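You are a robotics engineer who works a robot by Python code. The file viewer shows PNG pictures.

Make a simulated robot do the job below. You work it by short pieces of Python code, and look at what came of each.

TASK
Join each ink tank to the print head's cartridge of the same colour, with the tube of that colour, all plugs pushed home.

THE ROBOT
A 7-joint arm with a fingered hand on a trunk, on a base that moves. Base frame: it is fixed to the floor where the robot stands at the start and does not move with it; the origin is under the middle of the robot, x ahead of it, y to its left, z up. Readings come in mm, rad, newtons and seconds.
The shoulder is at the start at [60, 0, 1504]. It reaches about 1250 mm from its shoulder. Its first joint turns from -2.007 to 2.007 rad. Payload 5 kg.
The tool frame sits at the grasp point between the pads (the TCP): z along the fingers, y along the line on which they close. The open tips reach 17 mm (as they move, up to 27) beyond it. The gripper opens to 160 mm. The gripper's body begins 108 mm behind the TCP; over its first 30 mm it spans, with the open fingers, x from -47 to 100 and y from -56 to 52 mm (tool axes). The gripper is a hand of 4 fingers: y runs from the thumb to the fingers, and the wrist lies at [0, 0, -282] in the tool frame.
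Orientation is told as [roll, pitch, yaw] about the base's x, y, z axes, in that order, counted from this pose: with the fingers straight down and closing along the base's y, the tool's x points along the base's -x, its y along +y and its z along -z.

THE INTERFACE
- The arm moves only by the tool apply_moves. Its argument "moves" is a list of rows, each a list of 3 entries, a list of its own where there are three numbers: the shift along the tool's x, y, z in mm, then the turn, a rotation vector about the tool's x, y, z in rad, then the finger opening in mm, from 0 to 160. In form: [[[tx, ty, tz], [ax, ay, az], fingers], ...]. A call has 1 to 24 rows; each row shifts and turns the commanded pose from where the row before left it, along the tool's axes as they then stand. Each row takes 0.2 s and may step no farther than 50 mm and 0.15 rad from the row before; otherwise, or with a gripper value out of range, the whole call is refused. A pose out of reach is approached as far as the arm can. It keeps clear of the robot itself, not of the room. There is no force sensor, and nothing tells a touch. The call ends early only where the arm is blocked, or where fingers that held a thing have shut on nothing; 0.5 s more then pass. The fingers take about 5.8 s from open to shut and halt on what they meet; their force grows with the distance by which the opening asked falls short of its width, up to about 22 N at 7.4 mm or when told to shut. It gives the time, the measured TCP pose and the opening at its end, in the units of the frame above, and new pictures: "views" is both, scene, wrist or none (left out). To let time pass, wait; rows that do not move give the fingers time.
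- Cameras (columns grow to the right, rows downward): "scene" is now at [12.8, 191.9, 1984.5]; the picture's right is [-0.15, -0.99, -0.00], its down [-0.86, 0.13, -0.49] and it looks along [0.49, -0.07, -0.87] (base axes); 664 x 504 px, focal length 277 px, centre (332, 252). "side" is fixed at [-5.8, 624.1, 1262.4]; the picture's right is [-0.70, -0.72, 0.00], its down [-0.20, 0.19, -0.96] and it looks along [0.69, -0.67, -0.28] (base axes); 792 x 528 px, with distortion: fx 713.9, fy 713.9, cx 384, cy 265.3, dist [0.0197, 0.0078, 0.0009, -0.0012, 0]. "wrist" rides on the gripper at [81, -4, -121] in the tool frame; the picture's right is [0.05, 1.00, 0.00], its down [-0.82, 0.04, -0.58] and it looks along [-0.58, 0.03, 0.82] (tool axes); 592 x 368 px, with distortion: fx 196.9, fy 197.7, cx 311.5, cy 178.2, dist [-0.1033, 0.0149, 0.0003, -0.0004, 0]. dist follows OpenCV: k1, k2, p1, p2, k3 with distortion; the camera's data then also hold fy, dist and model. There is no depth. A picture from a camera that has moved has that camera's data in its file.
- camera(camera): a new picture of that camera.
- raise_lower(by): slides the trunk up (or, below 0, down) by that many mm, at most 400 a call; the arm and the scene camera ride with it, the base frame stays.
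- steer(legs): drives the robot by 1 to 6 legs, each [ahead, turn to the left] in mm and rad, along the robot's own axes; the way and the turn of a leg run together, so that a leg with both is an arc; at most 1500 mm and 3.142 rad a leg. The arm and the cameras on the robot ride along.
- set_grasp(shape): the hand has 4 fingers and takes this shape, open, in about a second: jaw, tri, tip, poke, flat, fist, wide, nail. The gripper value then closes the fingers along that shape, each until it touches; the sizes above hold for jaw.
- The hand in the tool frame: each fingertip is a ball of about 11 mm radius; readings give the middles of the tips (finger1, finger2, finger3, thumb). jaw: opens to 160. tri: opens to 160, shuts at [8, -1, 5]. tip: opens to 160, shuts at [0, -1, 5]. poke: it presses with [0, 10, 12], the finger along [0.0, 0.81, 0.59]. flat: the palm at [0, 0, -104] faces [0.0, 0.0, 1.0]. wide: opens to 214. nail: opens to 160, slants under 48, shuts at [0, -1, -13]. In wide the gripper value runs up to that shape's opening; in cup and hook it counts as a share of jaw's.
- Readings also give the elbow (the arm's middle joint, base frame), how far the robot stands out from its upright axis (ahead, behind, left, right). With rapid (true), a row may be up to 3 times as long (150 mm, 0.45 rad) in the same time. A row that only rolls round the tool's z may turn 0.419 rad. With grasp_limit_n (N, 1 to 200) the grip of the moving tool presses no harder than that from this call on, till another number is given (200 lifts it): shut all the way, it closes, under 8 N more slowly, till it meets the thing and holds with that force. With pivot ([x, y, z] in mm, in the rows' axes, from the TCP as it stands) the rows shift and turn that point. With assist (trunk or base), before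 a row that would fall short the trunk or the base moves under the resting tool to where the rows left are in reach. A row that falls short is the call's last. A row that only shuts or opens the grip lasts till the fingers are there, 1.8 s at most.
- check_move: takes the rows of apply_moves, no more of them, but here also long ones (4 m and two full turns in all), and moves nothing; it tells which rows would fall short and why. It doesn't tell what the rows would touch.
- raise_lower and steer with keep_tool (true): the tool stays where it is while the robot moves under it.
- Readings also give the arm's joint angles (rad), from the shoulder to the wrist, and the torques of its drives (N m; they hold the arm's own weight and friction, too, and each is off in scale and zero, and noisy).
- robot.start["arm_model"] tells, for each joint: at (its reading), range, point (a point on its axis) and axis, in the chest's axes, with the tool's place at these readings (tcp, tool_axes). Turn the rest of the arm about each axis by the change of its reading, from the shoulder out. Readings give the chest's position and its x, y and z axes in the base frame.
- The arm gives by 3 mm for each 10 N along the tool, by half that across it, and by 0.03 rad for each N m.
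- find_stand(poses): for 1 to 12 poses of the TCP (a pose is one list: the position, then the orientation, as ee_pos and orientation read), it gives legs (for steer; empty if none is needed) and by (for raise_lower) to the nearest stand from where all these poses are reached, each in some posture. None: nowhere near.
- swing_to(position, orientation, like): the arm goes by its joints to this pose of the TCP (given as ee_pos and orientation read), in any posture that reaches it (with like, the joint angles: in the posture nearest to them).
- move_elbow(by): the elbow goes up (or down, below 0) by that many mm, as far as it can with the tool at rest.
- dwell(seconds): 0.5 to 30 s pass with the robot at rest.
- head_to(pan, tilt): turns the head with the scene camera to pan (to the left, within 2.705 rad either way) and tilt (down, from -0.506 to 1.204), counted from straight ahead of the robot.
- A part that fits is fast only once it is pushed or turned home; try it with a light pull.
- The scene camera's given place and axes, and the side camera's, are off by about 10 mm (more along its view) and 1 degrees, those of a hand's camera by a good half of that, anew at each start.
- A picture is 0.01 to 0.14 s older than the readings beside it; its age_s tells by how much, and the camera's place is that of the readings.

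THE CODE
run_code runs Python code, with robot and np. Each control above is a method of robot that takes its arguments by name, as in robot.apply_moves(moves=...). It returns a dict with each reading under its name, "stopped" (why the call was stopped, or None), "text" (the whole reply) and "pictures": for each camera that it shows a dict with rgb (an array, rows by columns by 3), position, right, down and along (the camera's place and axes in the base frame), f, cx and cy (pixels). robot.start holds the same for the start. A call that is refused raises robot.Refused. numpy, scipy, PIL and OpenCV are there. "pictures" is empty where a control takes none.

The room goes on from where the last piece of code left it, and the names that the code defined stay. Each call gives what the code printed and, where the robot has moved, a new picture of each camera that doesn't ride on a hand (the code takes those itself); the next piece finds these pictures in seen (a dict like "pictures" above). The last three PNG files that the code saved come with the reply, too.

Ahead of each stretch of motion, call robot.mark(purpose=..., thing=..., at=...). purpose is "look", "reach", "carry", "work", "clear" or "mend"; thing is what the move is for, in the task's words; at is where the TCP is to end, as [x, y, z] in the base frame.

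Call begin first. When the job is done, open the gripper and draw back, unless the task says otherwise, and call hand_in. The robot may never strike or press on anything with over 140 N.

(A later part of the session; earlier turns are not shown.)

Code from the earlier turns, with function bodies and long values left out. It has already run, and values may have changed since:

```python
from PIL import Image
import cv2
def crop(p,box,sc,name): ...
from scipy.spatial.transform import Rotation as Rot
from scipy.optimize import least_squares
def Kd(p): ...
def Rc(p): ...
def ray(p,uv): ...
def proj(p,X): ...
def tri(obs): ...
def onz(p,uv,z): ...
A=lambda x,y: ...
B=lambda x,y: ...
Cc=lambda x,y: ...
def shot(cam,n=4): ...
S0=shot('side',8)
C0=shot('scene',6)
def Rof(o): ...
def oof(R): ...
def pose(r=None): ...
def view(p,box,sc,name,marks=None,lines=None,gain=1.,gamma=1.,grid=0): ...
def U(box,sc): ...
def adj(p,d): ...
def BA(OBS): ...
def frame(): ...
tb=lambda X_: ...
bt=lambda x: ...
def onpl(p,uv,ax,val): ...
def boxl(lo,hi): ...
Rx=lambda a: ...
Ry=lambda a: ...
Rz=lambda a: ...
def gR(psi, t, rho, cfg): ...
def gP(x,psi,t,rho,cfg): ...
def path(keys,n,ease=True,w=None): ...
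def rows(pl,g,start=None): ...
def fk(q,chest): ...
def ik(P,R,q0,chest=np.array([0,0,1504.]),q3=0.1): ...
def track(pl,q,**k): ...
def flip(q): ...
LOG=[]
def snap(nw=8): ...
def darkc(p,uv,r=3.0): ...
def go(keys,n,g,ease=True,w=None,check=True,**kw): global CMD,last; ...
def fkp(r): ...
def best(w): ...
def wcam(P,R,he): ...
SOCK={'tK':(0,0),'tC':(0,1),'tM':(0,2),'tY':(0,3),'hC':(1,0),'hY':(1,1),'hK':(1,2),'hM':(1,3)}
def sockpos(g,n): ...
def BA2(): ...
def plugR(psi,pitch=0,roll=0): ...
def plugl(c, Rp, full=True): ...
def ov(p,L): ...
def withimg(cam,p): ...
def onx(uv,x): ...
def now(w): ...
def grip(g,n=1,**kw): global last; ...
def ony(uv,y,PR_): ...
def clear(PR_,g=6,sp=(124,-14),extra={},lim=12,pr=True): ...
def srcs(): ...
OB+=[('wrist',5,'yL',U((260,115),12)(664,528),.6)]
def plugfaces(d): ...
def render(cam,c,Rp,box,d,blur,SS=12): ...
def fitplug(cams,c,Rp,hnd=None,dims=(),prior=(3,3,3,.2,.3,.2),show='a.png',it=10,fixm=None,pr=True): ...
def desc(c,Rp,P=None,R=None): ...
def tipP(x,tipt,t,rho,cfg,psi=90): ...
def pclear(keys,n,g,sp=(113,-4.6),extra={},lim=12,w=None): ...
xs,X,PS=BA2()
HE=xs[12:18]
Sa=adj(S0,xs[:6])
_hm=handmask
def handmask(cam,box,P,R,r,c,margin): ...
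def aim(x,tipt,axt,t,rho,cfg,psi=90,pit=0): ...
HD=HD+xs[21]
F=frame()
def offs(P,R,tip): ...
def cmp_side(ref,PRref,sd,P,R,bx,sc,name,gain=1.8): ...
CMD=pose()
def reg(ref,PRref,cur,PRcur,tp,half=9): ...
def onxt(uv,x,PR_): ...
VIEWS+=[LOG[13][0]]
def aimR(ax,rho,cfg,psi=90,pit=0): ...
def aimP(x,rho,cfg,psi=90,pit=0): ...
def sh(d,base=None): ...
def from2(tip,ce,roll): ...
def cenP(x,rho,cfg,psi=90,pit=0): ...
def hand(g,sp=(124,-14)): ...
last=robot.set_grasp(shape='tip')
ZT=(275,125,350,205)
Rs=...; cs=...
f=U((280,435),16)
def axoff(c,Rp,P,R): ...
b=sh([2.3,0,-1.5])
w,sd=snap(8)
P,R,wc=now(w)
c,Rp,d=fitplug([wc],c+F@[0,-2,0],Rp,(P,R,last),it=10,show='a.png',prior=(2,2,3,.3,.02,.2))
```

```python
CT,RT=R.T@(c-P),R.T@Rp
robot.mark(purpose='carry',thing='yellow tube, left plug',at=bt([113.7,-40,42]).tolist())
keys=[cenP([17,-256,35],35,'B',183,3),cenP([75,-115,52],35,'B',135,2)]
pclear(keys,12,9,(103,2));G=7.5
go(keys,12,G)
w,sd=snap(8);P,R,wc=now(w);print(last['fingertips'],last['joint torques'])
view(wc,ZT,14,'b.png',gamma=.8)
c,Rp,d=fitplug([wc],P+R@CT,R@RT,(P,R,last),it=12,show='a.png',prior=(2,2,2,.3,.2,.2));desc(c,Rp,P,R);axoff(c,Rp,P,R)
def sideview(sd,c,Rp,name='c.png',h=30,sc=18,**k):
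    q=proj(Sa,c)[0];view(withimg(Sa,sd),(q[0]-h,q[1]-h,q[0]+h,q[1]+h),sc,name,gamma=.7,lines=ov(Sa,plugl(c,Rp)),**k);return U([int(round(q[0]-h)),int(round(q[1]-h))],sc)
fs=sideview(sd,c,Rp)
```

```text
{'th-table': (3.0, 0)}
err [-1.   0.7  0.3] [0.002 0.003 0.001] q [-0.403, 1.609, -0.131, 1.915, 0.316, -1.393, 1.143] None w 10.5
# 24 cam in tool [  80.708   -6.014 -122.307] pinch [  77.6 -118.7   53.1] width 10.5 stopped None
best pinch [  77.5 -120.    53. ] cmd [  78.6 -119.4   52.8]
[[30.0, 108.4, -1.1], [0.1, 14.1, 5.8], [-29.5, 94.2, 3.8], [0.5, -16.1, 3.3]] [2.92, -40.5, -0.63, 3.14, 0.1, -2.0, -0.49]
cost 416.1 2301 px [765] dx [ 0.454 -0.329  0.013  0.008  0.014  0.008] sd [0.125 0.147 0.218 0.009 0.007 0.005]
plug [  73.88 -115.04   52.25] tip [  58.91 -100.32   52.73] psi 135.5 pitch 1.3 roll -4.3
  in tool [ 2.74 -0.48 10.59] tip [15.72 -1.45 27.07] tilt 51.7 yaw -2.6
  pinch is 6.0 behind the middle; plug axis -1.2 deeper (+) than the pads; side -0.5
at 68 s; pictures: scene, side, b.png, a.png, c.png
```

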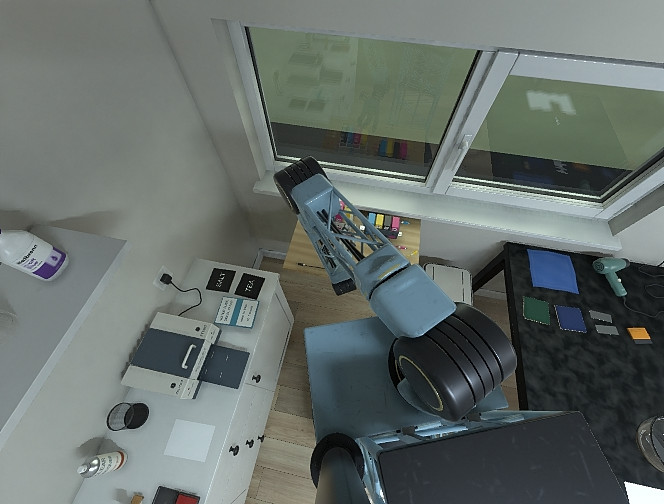

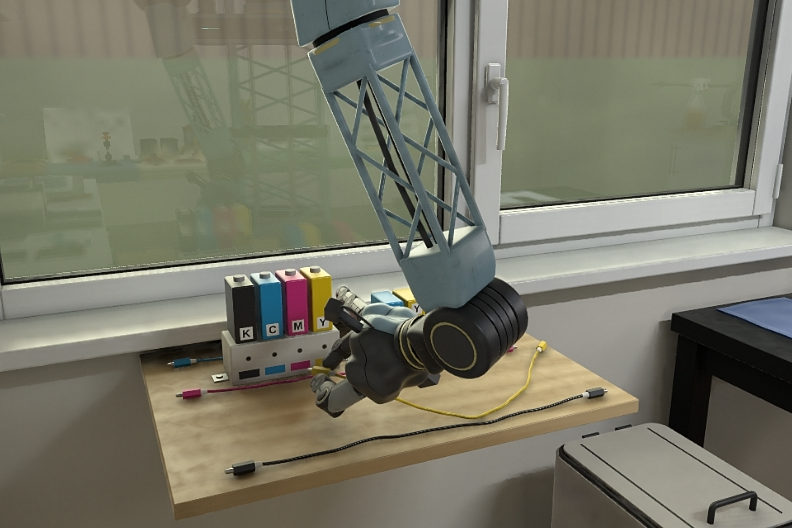

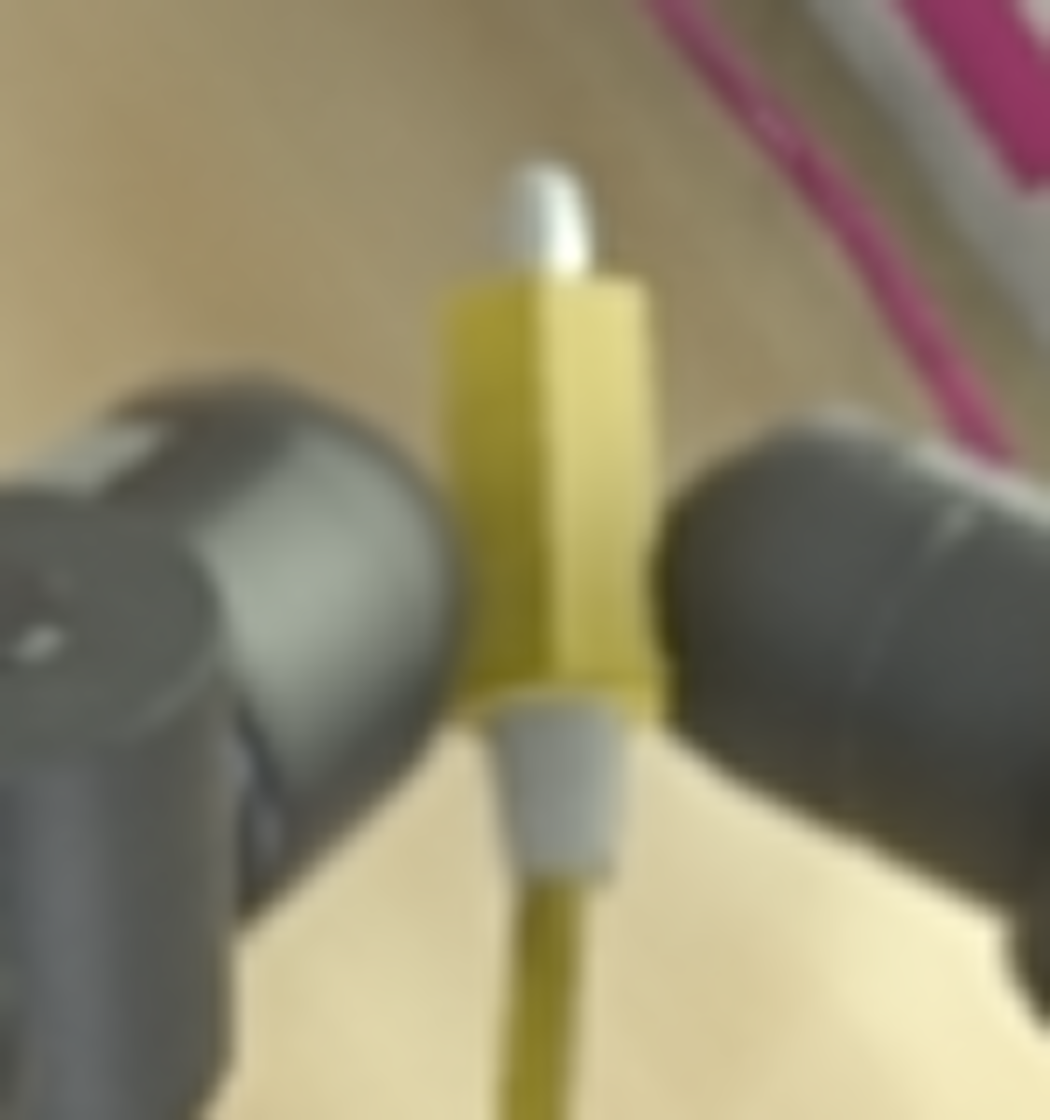

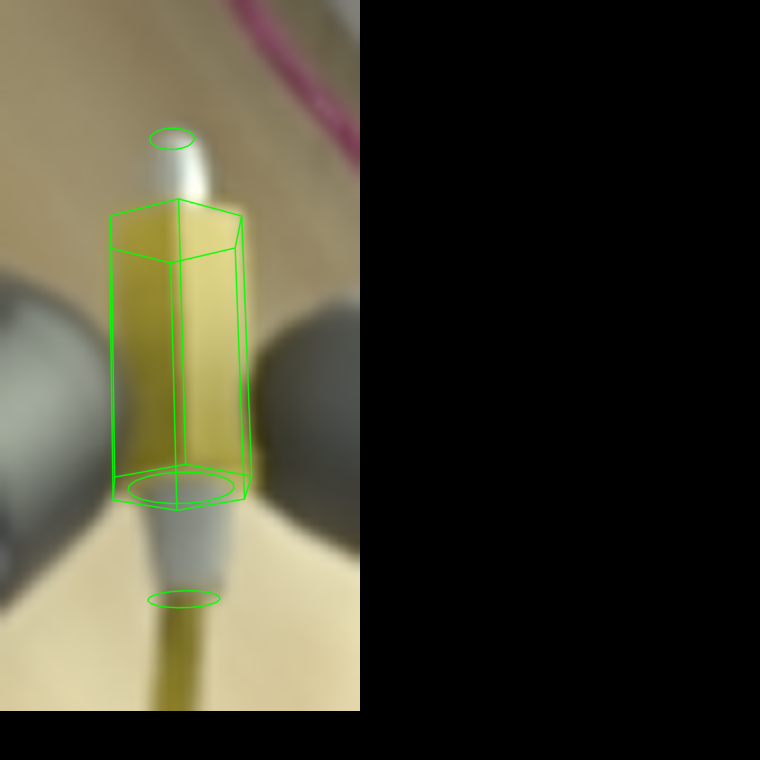

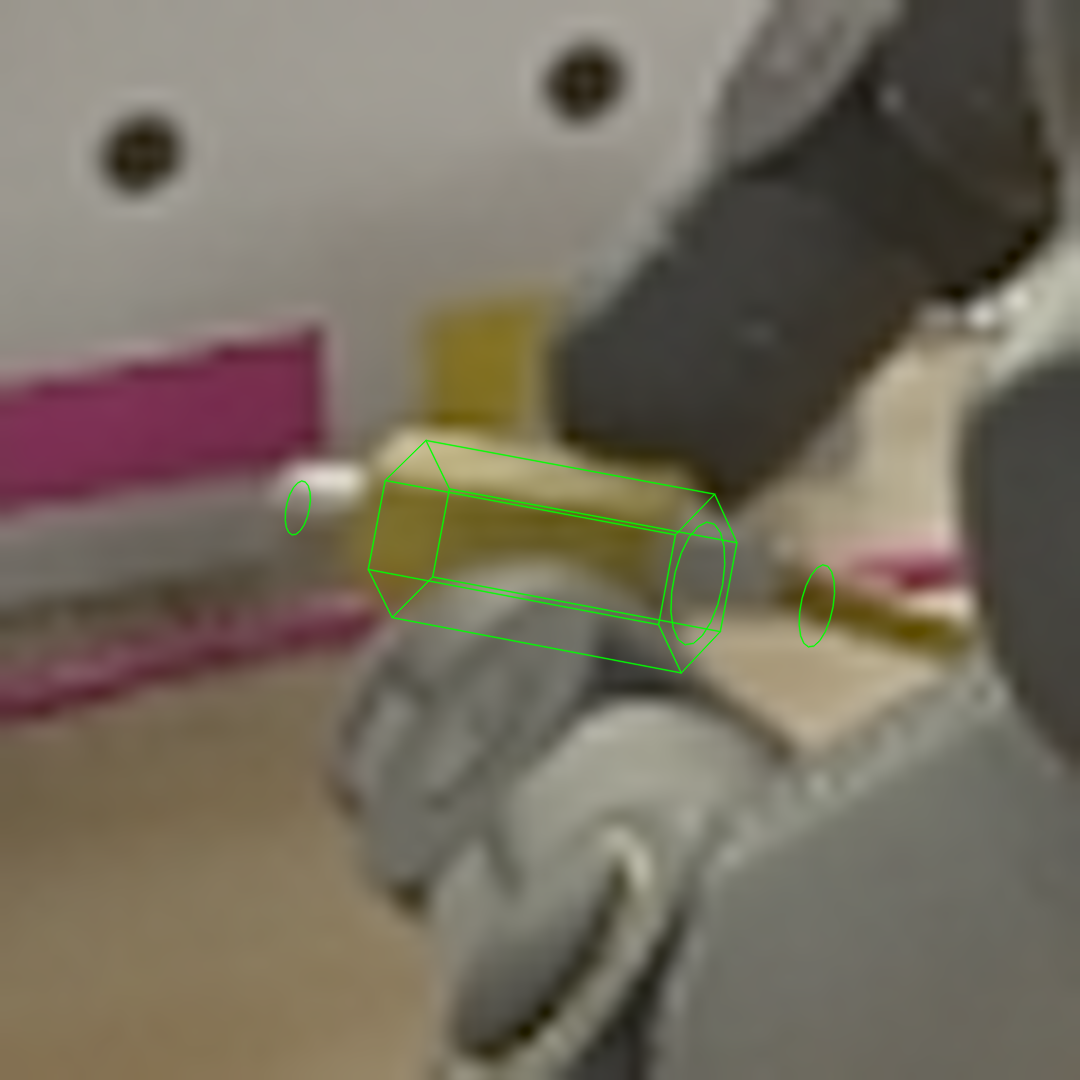

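```python
USED=set()
def findsock(w,P,R,show=None,only=None):
    wc=withimg(wcam(P,R,HE),w);hm=_hm(wc,(0,0,592,368),P,R,w['r'],None,1.);out={};tiles=[]
    g=np.arange(-7,7.01,.2);uu,zz=np.meshgrid(g,g[::-1])
    for k in SOCK:
        if k in USED or (only and k not in only): continue
        Y=(X[k]-wc['position']);inc=np.degrees(np.arcsin(Y@F[:,1]/np.linalg.norm(Y)))
        if Y@wc['along']<.45*np.linalg.norm(Y) or inc<12: continue
        q=proj(wc,X[k]+np.c_[uu.ravel(),0*uu.ravel(),zz.ravel()]@F.T).reshape(*uu.shape,2).astype(np.float32)
        if q.min()<1 or q[...,0].max()>590 or q[...,1].max()>366 or hm[q[...,1].astype(int),q[...,0].astype(int)].mean()>.03: continue
        pa=cv2.remap(w['rgbf'],q[...,0],q[...,1],cv2.INTER_CUBIC);gr=pa[...,1:].mean(2)
        r=np.hypot(*np.mgrid[-20:21,-20:21])*.2;tm=cv2.GaussianBlur((r>2.9).astype(np.float32),(0,0),3)
        m=cv2.matchTemplate(gr,tm,cv2.TM_CCOEFF_NORMED);_,mx,_,l=cv2.minMaxLoc(m)
        t=cv2.resize(np.clip(pa*1.4,0,255).astype(np.uint8),None,fx=3,fy=3);cv2.circle(t,((l[0]+20)*3+1,(l[1]+20)*3+1),44,(0,255,0) if mx>.6 else (255,0,0),1);tiles.append(t)
        if mx>.6: out[k]=q[l[1]+20,l[0]+20].astype(float)
    if show and tiles: Image.fromarray(np.hstack(tiles)).save(show)
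    return out
def loc(w,show=None,only=None,extra=None):
    P0,R0_=best(w);o=findsock(w,P0,R0_,show,only);o.update(extra or {})
    un=lambda x:(P0+F@x[:3],R0_@Rot.from_rotvec(x[3:]).as_matrix())
    if not o: print('no sockets');return P0,R0_,withimg(wcam(P0,R0_,HE),w)
    e=lambda x:proj(wcam(*un(x),HE),[X[k] for k in o])-np.array(list(o.values()))
    x=least_squares(lambda x:np.r_[e(x).ravel()/.3,x[:3]/1.2,x[3:]/.002],np.zeros(6),x_scale=[1,1,1,.002,.002,.002]).x
    print('loc',x,dict(zip(o,e(x).round(2).tolist())));P,R=un(x);return P,R,withimg(wcam(P,R,HE),w)
o=findsock(w,P,R,'b.png');VIEWS.append(w);vi=len(VIEWS)-1
OB+=[('wrist',vi,k,q,.3) for k,q in o.items()]
VIEWS.append(LOG[21][0]);f=U((220,400),6)
OB+=[('side',vi+1,np.array([0,25.3,6.]),f(523,272),.7),('side',vi+1,np.array([0,-28,3.8]),f(606,505),.7)]
xs,X,PS=BA2();HE=xs[12:18];Sa=adj(S0,xs[:6]);Ca=adj(C0,xs[6:12]);wt=wcam(np.zeros(3),np.eye(3),HE)
print(xs[25:25+6*len(VIEWS)].reshape(-1,6)[:,:3]@F)
O=X['tK']-[0,0,40];HD=HD+xs[21];F=frame();print({k:tb(X[k]).round(1) for k in SOCK})
CT,RT=R.T@(c-P),R.T@Rp
P,R,wc=loc(w)
c,Rp,d=fitplug([wc,withimg(Sa,sd)],P+R@CT,R@RT@Ry(2.3),(P,R,last),it=12,show='a.png',prior=(2,2,2,.3,.2,.2));desc(c,Rp,P,R);axoff(c,Rp,P,R)
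```

```text
res ('side', 4, array([ 30. , 124.2, -14.5])) [ 1.246 -1.346]
  res ('side', 9, array([  0. , -28. ,   3.8])) [1.767 2.076]
  res ('wrist', 0, 'cornerR') [0.411 1.222]
  res ('wrist', 2, array([  0. , -29.6,   3.8])) [-0.137  1.259]
  res ('wrist', 3, array([  0. ,  22.6, -11.5])) [-1.539 -0.206]
cost 58.009570230329544 179
he [-2.093 -2.64  -1.167 -0.    -0.003  0.01 ] [0.384 0.355 0.334 0.002 0.002 0.002] 
geom [  0.132  -0.586  39.665   0.     37.908 229.433   0.084] [0.362 0.484 0.427 0.002 0.121 0.414 0.568] 
side [ 2.202  2.757 -0.697  0.006 -0.01   0.003]
[[ 0.348 -0.408 -0.035]
 [-0.267 -1.496 -1.321]
 [ 0.954 -0.058  0.035]
 [ 0.531 -0.91   0.119]
 [-0.824  0.128 -1.118]
 [-0.183 -0.139  0.447]
 [ 0.607  0.761  0.574]
 [ 0.276  0.995 -0.015]
 [-0.464  0.088  0.353]
 [-0.976  1.029  1.002]]
{'tK': array([ 0.,  0., 40.]), 'tC': array([37.9, -0. , 40. ]), 'tM': array([75.8, -0. , 40. ]), 'tY': array([113.7,  -0. ,  40. ]), 'hC': array([229.4,   0.1,  40. ]), 'hY': array([267.3,   0.1,  40. ]), 'hK': array([305.2,   0.1,  40. ]), 'hM': array([343.2,   0.1,  40. ])}
loc [-0.567  0.127  0.465  0.     0.    -0.   ] {'tK': [0.0, -0.05]}
cost 786.9 3036 px [763, 247] dx [ 0.076  0.126  0.209  0.007 -0.042  0.001] sd [0.059 0.073 0.077 0.008 0.004 0.004]
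plug [  72.99 -114.39   53.25] tip [ 58.01 -99.68  53.79] psi 135.5 pitch 1.5 roll -3.8
  in tool [ 2.98 -0.49 10.51] tip [16.   -1.45 26.95] tilt 51.6 yaw -2.6
  pinch is 6.1 behind the middle; plug axis -1.0 deeper (+) than the pads; side -0.5
at 68 s; pictures: b.png, a.png
```

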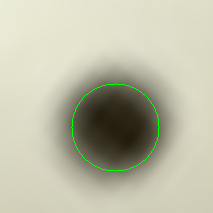

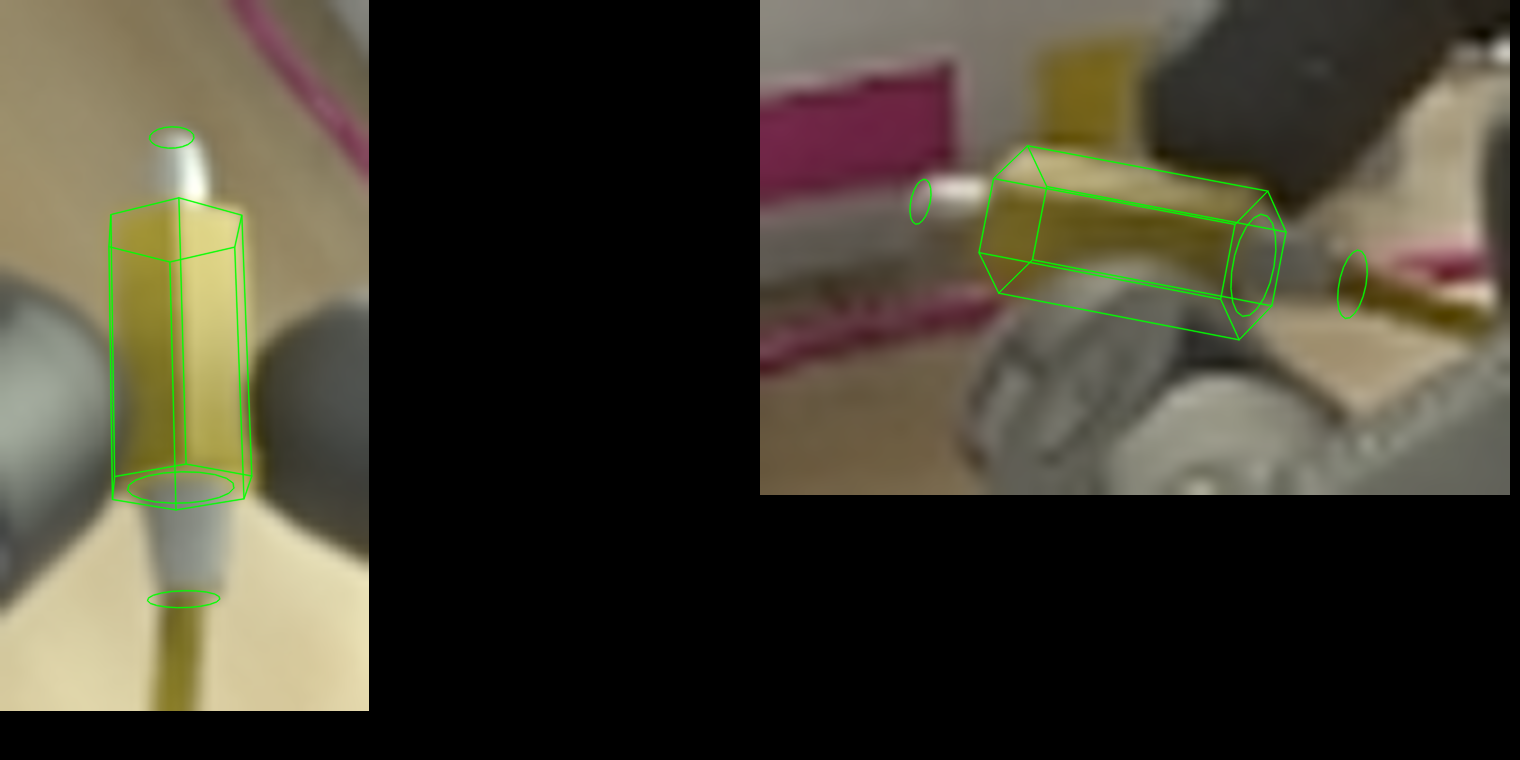

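```python
CT,RT=R.T@(c-P),R.T@Rp@Ry(1.);OFF=offs(P,R,CT);print(OFF)
keys=[aimP(np.array([100,-45,46])+OFF,30,'B',103),aimP(np.array([113.7,-6,40])+OFF,28,'B')]
pclear(keys,10,9,(103,2));clear(aimP([113.7,9.2,40],28,'B'),9,(110,-3));clear(aimP([113.7,9.2,40],28,'B'),9,(94,4));clear(aimP([113.7,9.2,40],28,'B'),20,(124,-14))
go(keys,10,G)
def check(sock,bias=1.):
    global w,sd,P,R,wc,c,Rp
    w,sd=snap(8);P,R,wc=loc(w);print(last['fingertips'],last['joint torques'])
    c,Rp,d=fitplug([wc],P+R@CT,R@RT@Ry(-bias),(P,R,last),it=10,show=None,prior=(1.5,1,.4,.3,.02,.1),pr=False);Rp=Rp@Ry(bias);desc(c,Rp,P,R);axoff(c,Rp,P,R)
    tip=tb(c+21*Rp[:,0]);print('tip - socket',(tip-tb(X[sock])).round(2))
    view(wc,(235,95,395,205),9,'a.png',gamma=.8,marks=proj(wc,[X[sock],bt([tip[0],0,tip[2]]),bt(tip)]))
    return tip-tb(X[sock])
e=check('tY');fs=sideview(sd,c,Rp)
```

```text
[ 1.605  0.465 -0.665]
{}
{'f2-tankbase': 7.1, 'th-tankbase': 4.8}
{'f2-tankbase': 7.1, 'th-tankbase': 4.8}
{'f2-tankbase': 7.4, 'th-tankbase': 4.5}
err [-1.1 -0.3 -0.8] [ 0.001 -0.005 -0.002] q [-0.243, 1.571, 0.11, 1.592, 1.026, -1.127, 0.942] None w 10.5
# 25 cam in tool [  79.346   -3.905 -121.196] pinch [113.4 -33.   39.2] width 10.5 stopped None
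loc [ 0.467  0.317  0.506 -0.     0.     0.   ] {'tY': [0.03, -0.02]}
[[30.0, 108.4, -1.1], [0.1, 14.1, 5.8], [-29.5, 94.2, 3.8], [0.5, -16.1, 3.3]] [3.63, -46.95, 1.72, -0.42, -0.84, -2.04, -0.49]
plug [114.2  -27.18  38.36] tip [113.98  -6.18  38.2 ] psi 90.6 pitch -0.4 roll 5.0
  in tool [ 2.96 -0.76 10.18] tip [15.77 -2.17 26.77] tilt 52.2 yaw -3.8
  pinch is 5.9 behind the middle; plug axis -0.8 deeper (+) than the pads; side -0.8
tip - socket [ 0.26 -6.18 -1.8 ]
at 71 s; pictures: scene, side, a.png, c.png
```

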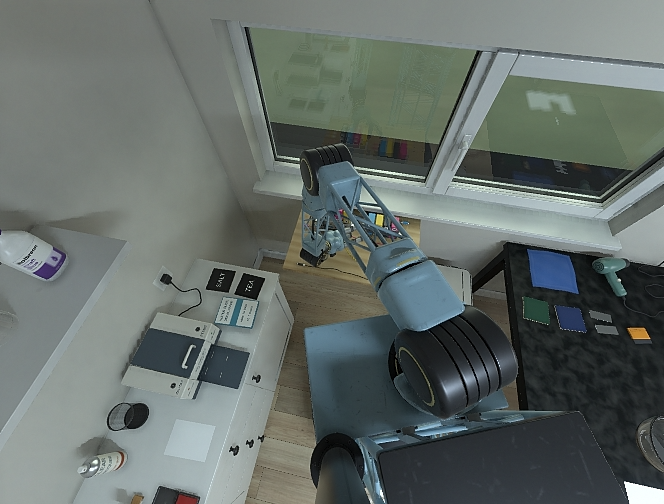

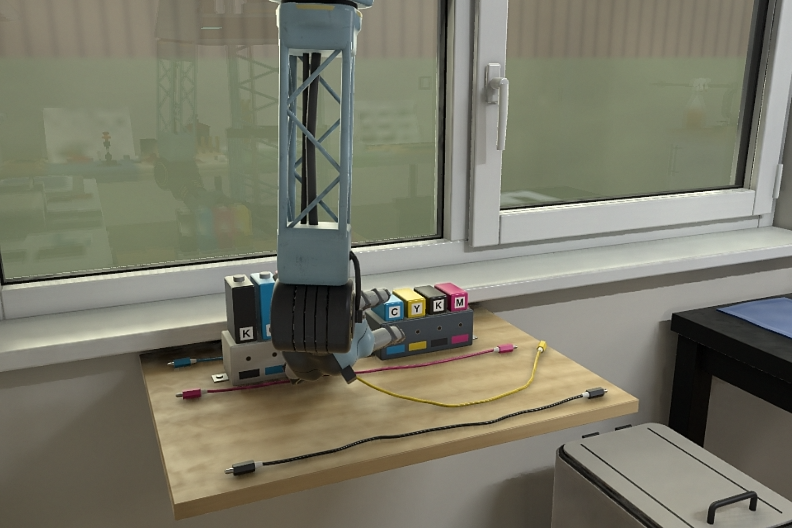

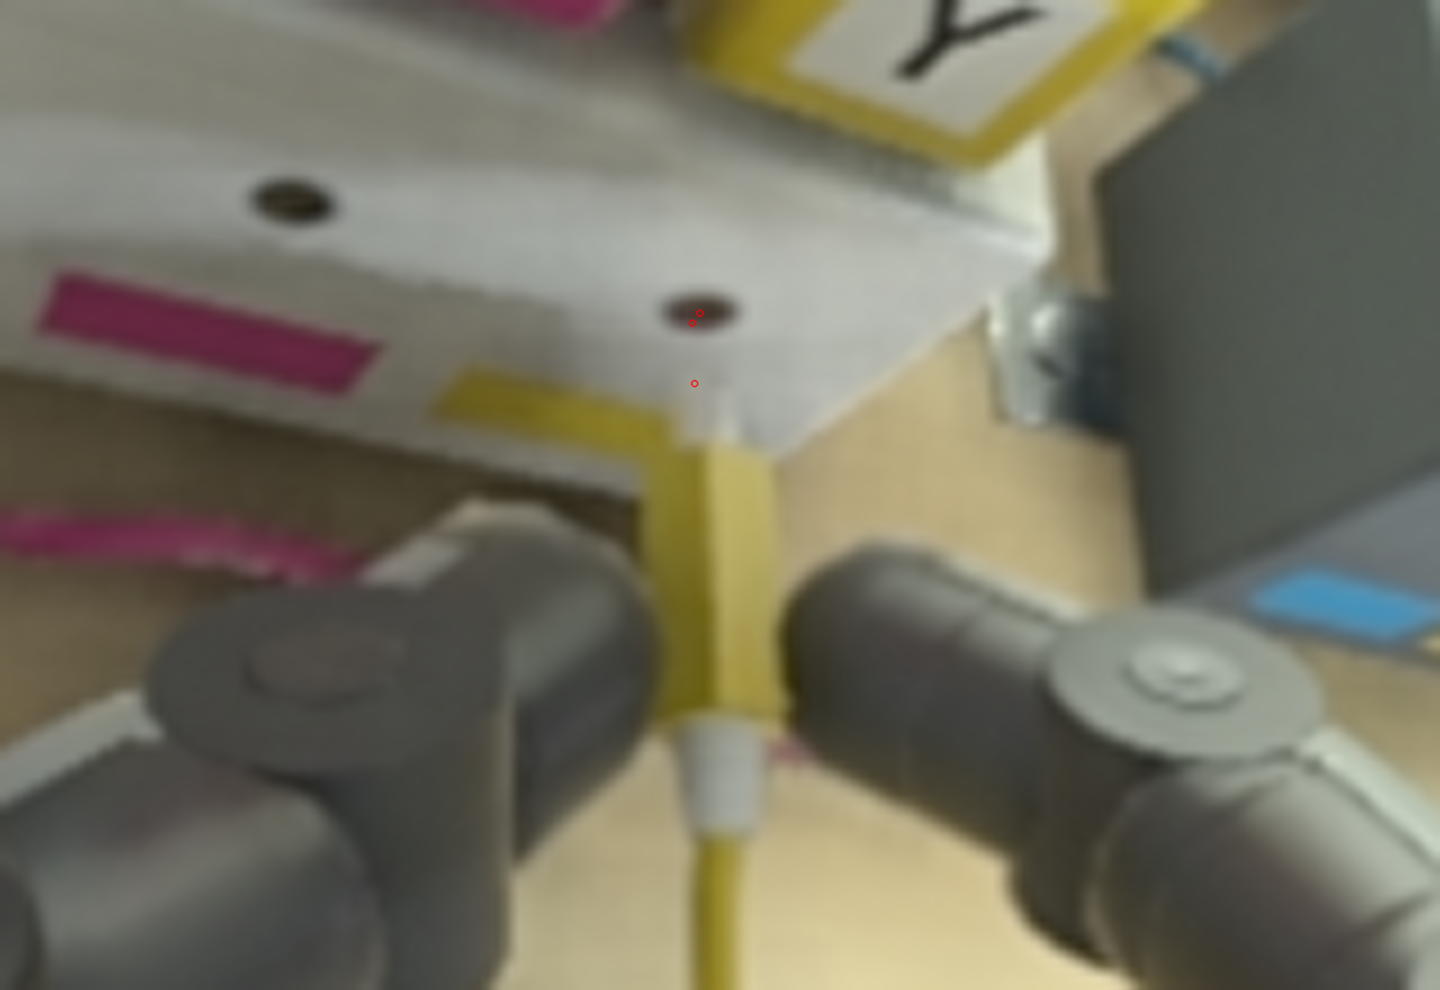

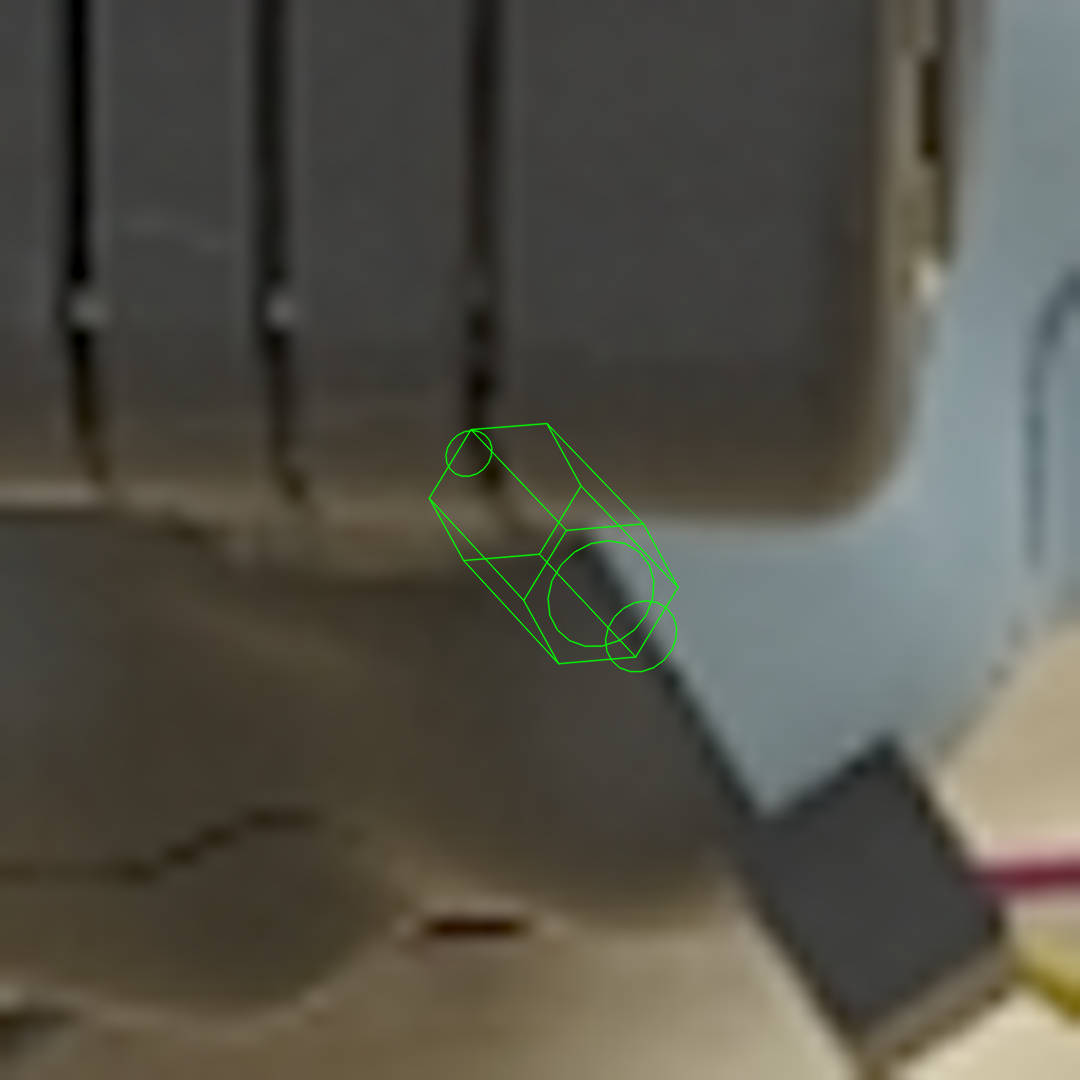

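```python
def _hm(cam,box,P,R,r,c,margin):
    ft=np.array(r['fingertips']);g=ft[1,1]-ft[3,1]-24;g=(g+r['gripper_width'])/2;nm,S=hand(g,ft[0,1:]);S=S.copy()
    off=(ft[1,1]+ft[3,1]+2.4)/2
    for i,n_ in enumerate(nm):
        if n_ in('f2','th'): S[i,1]+=off
    if cam['f']<250: S=S[[n_ in('f1','f2','f3','th') for n_ in nm]]
    yy,xx=np.mgrid[box[1]:box[3],box[0]:box[2]];K,dd=Kd(cam)
    n=cv2.undistortPointsIter(np.c_[xx.ravel(),yy.ravel()].astype(float)[:,None],K,dd,None,None,(3,30,1e-6))[:,0];v=np.c_[n,np.ones(len(n))]@Rc(cam).T;v/=np.linalg.norm(v,axis=1)[:,None]
    C=P+S[:,:3]@R.T-cam['position'];t=v@C.T;d2=(C**2).sum(1)-t**2
    return ((d2<(S[:,3]+margin)**2)&(t>0)).any(1).reshape(xx.shape)
P,R,wc=loc(w,'b.png');desc(P+R@CT,R@RT)
P24,R24,_=loc(LOG[24][0],'c.png')
view(wc,(0,0,592,368),2.6,'a.png',gamma=.8,marks=proj(wc,[X[k] for k in SOCK]))
```

```text
loc [ 0.175 -0.01   0.936 -0.001 -0.001  0.001] {'tK': [0.09, -0.15], 'tC': [-0.09, 0.1], 'tM': [-0.03, 0.01], 'tY': [-0.0, -0.06], 'hC': [0.09, -0.08], 'hY': [-0.0, 0.25]}
plug [114.26 -27.25  38.76] tip [114.33  -6.25  38.67] psi 89.8 pitch -0.3 roll 3.0
loc [-0.58   0.059  0.388 -0.     0.     0.   ] {'tK': [0.07, -0.09], 'tC': [-0.04, 0.02], 'tM': [-0.03, 0.02], 'tY': [-0.02, 0.02]}
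at 71 s; pictures: b.png, c.png, a.png
```

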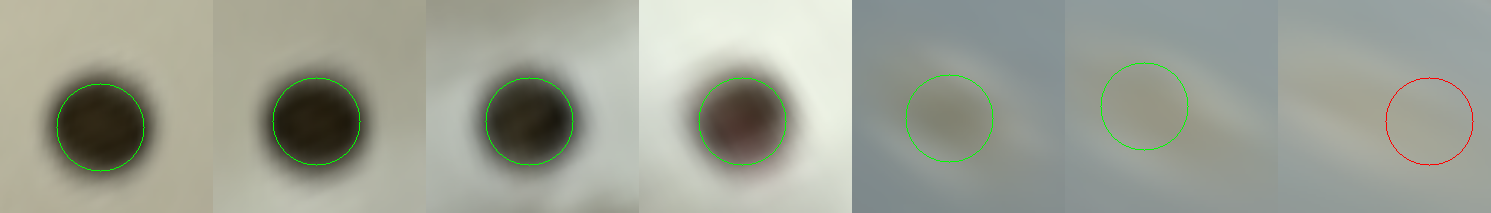

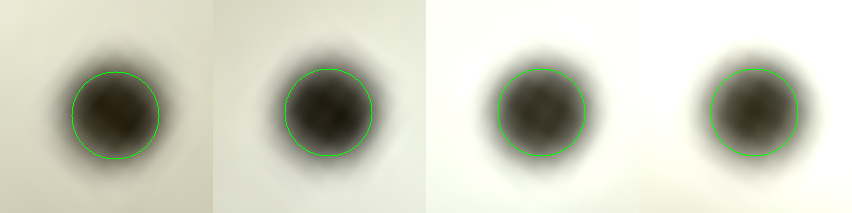

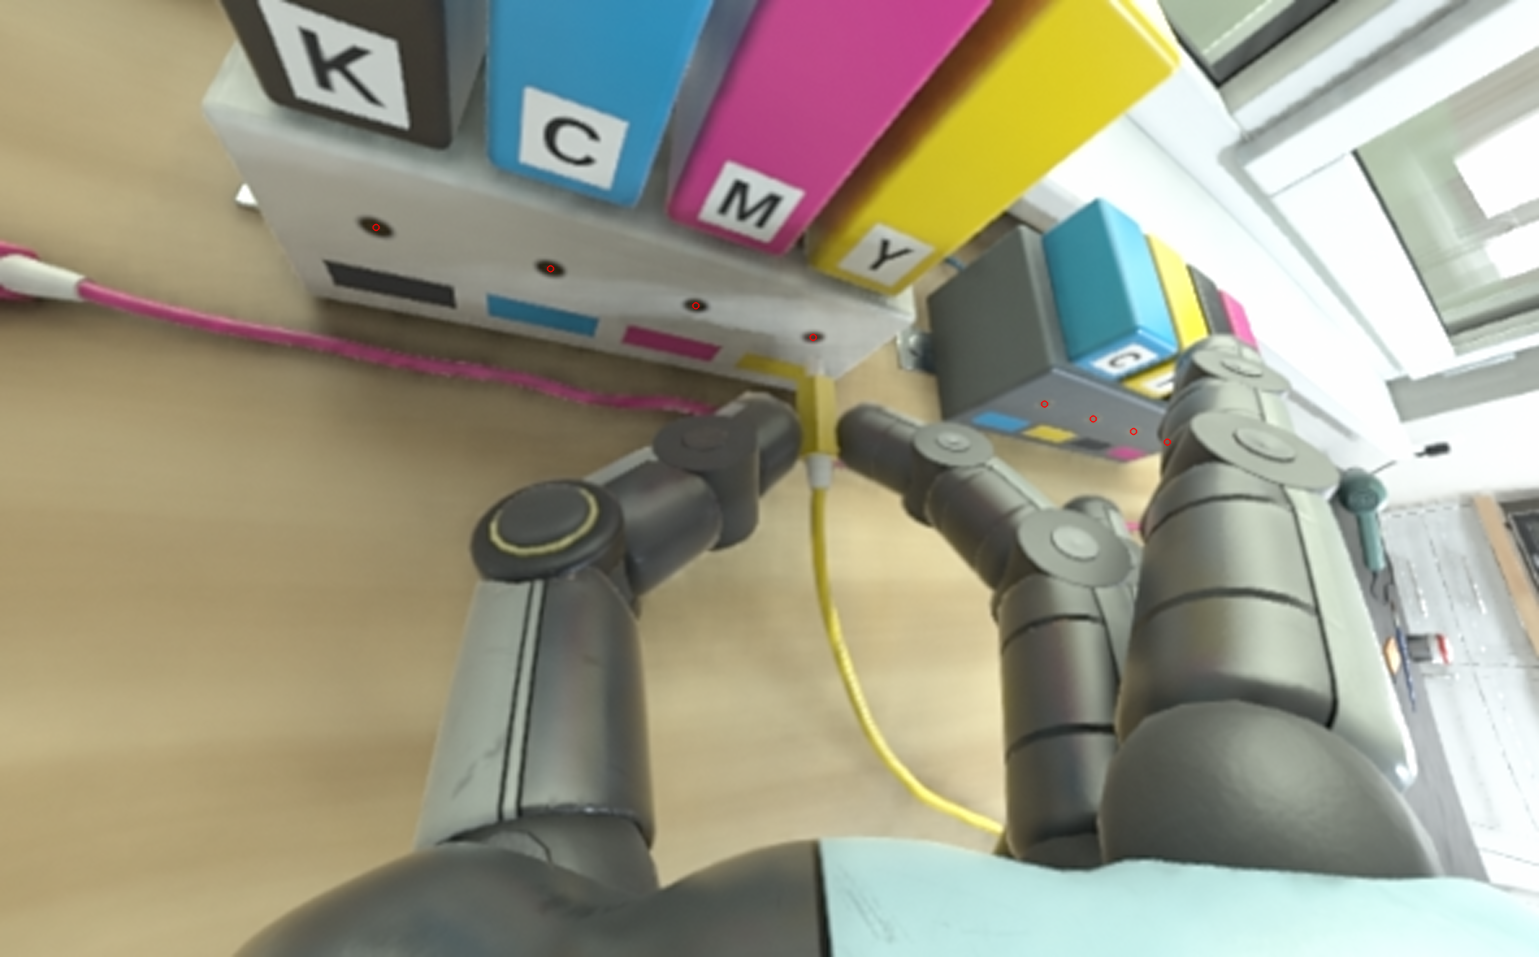

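```python
robot.mark(purpose='work',thing='yellow plug into tank Y',at=bt([113.7,-21,42]).tolist())
G=3.5
go([sh([-.6,4,1.3]),sh([-.6,13,1.3])],6,G,ease=False,w=[2,4])
def check(sock,bias=1.):
    global w,sd,P,R,wc,c,Rp
    w,sd=snap(8);P,R,wc=loc(w,only=[k for k in SOCK if k!=sock or tb(CMD[0]+CMD[1]@CT)[1]<-24]);print(last['fingertips'],last['joint torques'])
    print('if unmoved in hand: tip - socket',(tb(P+R@(CT+21*RT[:,0]))-tb(X[sock])).round(2))
    c,Rp,d=fitplug([wc],P+R@CT,R@RT@Ry(-bias),(P,R,last),it=10,show=None,prior=(2,1,.3,.3,.02,.1),pr=False);Rp=Rp@Ry(bias);desc(c,Rp,P,R);axoff(c,Rp,P,R)
    tip=tb(c+21*Rp[:,0]);print('fitted: tip - socket',(tip-tb(X[sock])).round(2))
    a=view(wc,(275,115,355,200),11,None,gamma=.8);b=view(wc,(290,115,340,200),11,None,gamma=.8,lines=ov(wc,plugl(X[sock]-F[:,1]*11.8,plugR(90,0,np.degrees(np.arcsin(Rp[2,1]))))))
    Image.fromarray(np.hstack([a,b])).save('a.png')
    return tip-tb(X[sock])
e=check('tY')
```

```text
err [-2.  -1.6 -0.4] [ 0.001 -0.005 -0.002] q [-0.236, 1.567, 0.108, 1.574, 1.026, -1.114, 0.923] None w 10.4
# 26 cam in tool [  80.009   -4.142 -121.271] pinch [111.9 -21.4  40.9] width 10.4 stopped None
loc [ 0.646 -0.634  0.832 -0.001 -0.    -0.001] {'tK': [0.12, 0.09], 'tC': [-0.11, 0.06], 'tM': [-0.12, -0.22], 'hC': [0.25, 0.1]}
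[[30.2, 104.3, 0.4], [0.0, 14.6, 4.9], [-30.3, 95.1, 3.9], [0.0, -16.1, 2.8]] [4.66, -49.97, 2.33, -3.15, -1.37, -2.54, -0.46]
if unmoved in hand: tip - socket [-0.92  4.78  0.85]
plug [112.84 -16.97  40.49] tip [112.94   4.02  40.11] psi 89.7 pitch -1.0 roll 4.9
  in tool [ 2.17 -0.6  10.17] tip [14.71 -1.82 26.97] tilt 53.1 yaw -3.4
  pinch is 5.4 behind the middle; plug axis -1.3 deeper (+) than the pads; side -0.8
fitted: tip - socket [-0.79  4.02  0.11]
at 72 s; pictures: scene, side, a.png
```

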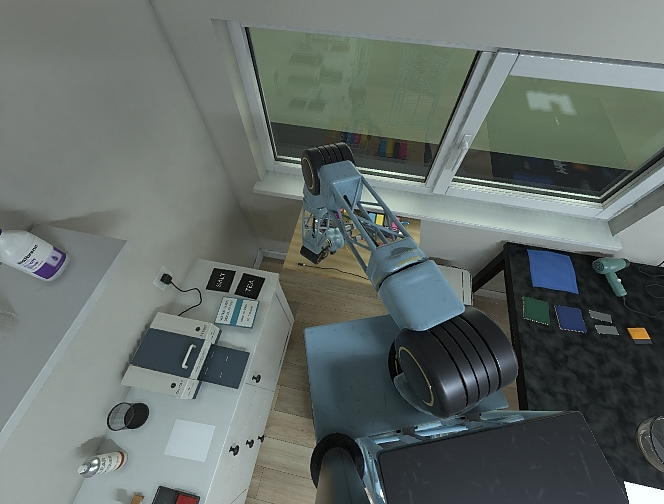

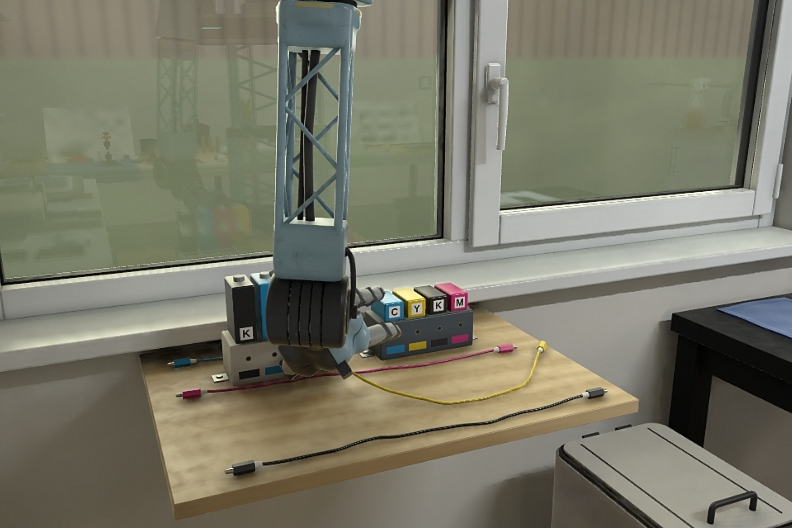

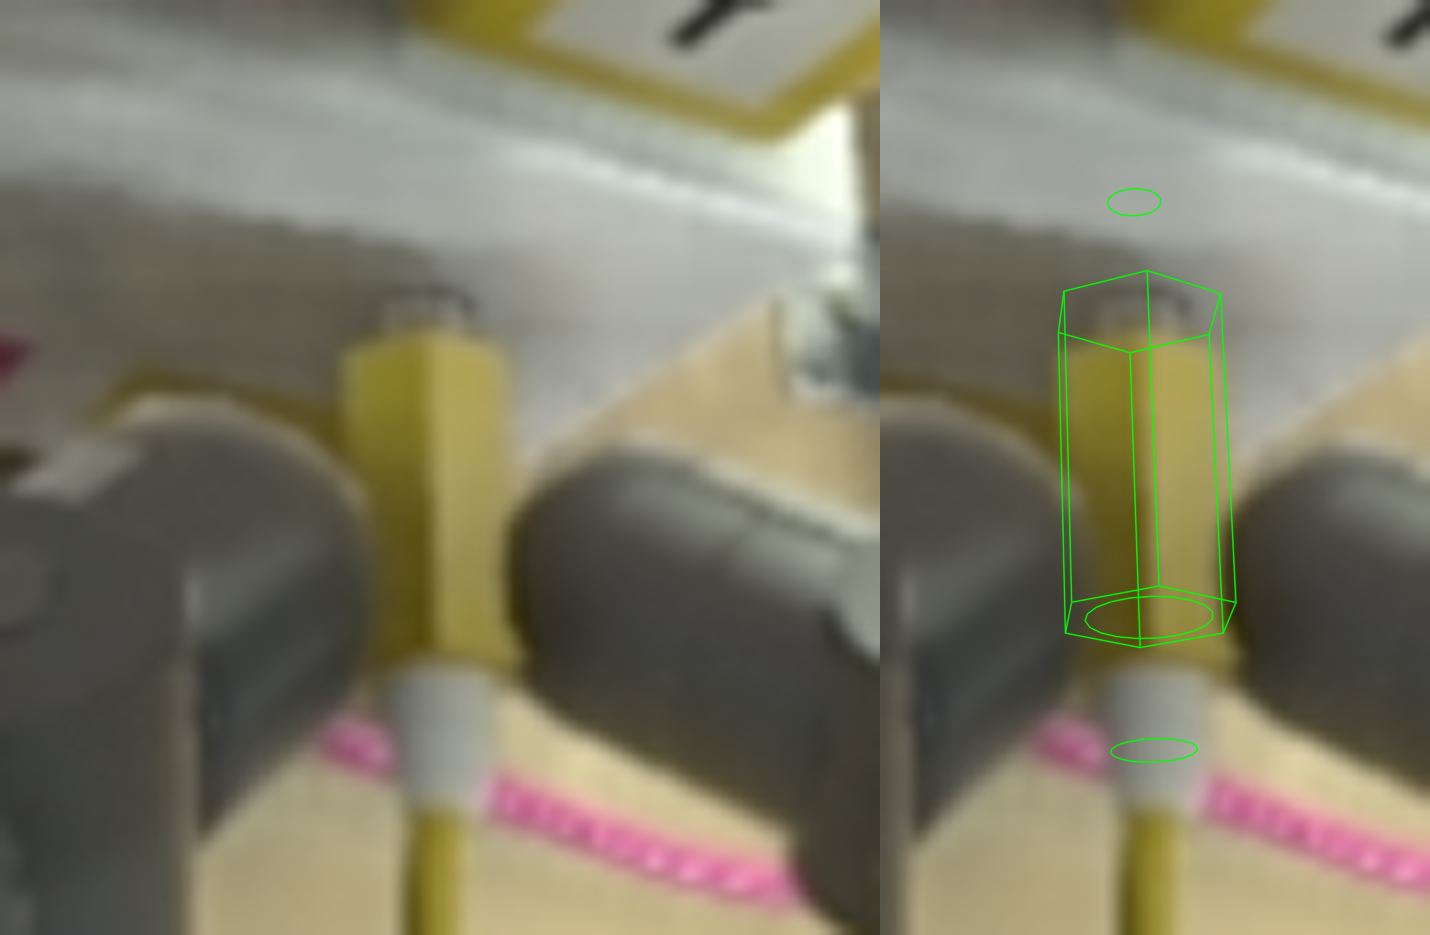

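```python
CT,RT=R.T@(c-P),R.T@Rp;G=0
go([sh([.6,9,0])],4,G,ease=False)
e=check('tY')
```

```text
err [-2.  -5.2 -0.3] [ 0.002 -0.008 -0.003] q [-0.23, 1.569, 0.105, 1.562, 1.026, -1.103, 0.913] None w 10.5
# 27 cam in tool [  79.475   -2.515 -121.039] pinch [112.5 -16.   41. ] width 10.5 stopped None
loc [-0.422  0.167  0.088  0.     0.    -0.   ] {'tK': [-0.04, 0.05], 'tC': [0.04, 0.09], 'tM': [-0.01, -0.18]}
[[30.2, 104.3, 0.4], [0.0, 14.6, 4.9], [-30.3, 95.1, 3.9], [0.0, -16.1, 2.8]] [5.57, -55.06, -2.2, -9.31, -2.07, -3.61, -0.42]
if unmoved in hand: tip - socket [-0.39 10.44 -1.17]
plug [113.36 -11.15  39.14] tip [113.51   9.84  38.62] psi 89.6 pitch -1.4 roll 4.5
  in tool [ 1.68 -0.53  9.8 ] tip [14.13 -1.74 26.67] tilt 53.4 yaw -3.3
  pinch is 4.8 behind the middle; plug axis -1.4 deeper (+) than the pads; side -0.8
fitted: tip - socket [-0.21  9.84 -1.38]
at 73 s; pictures: scene, side, a.png
```

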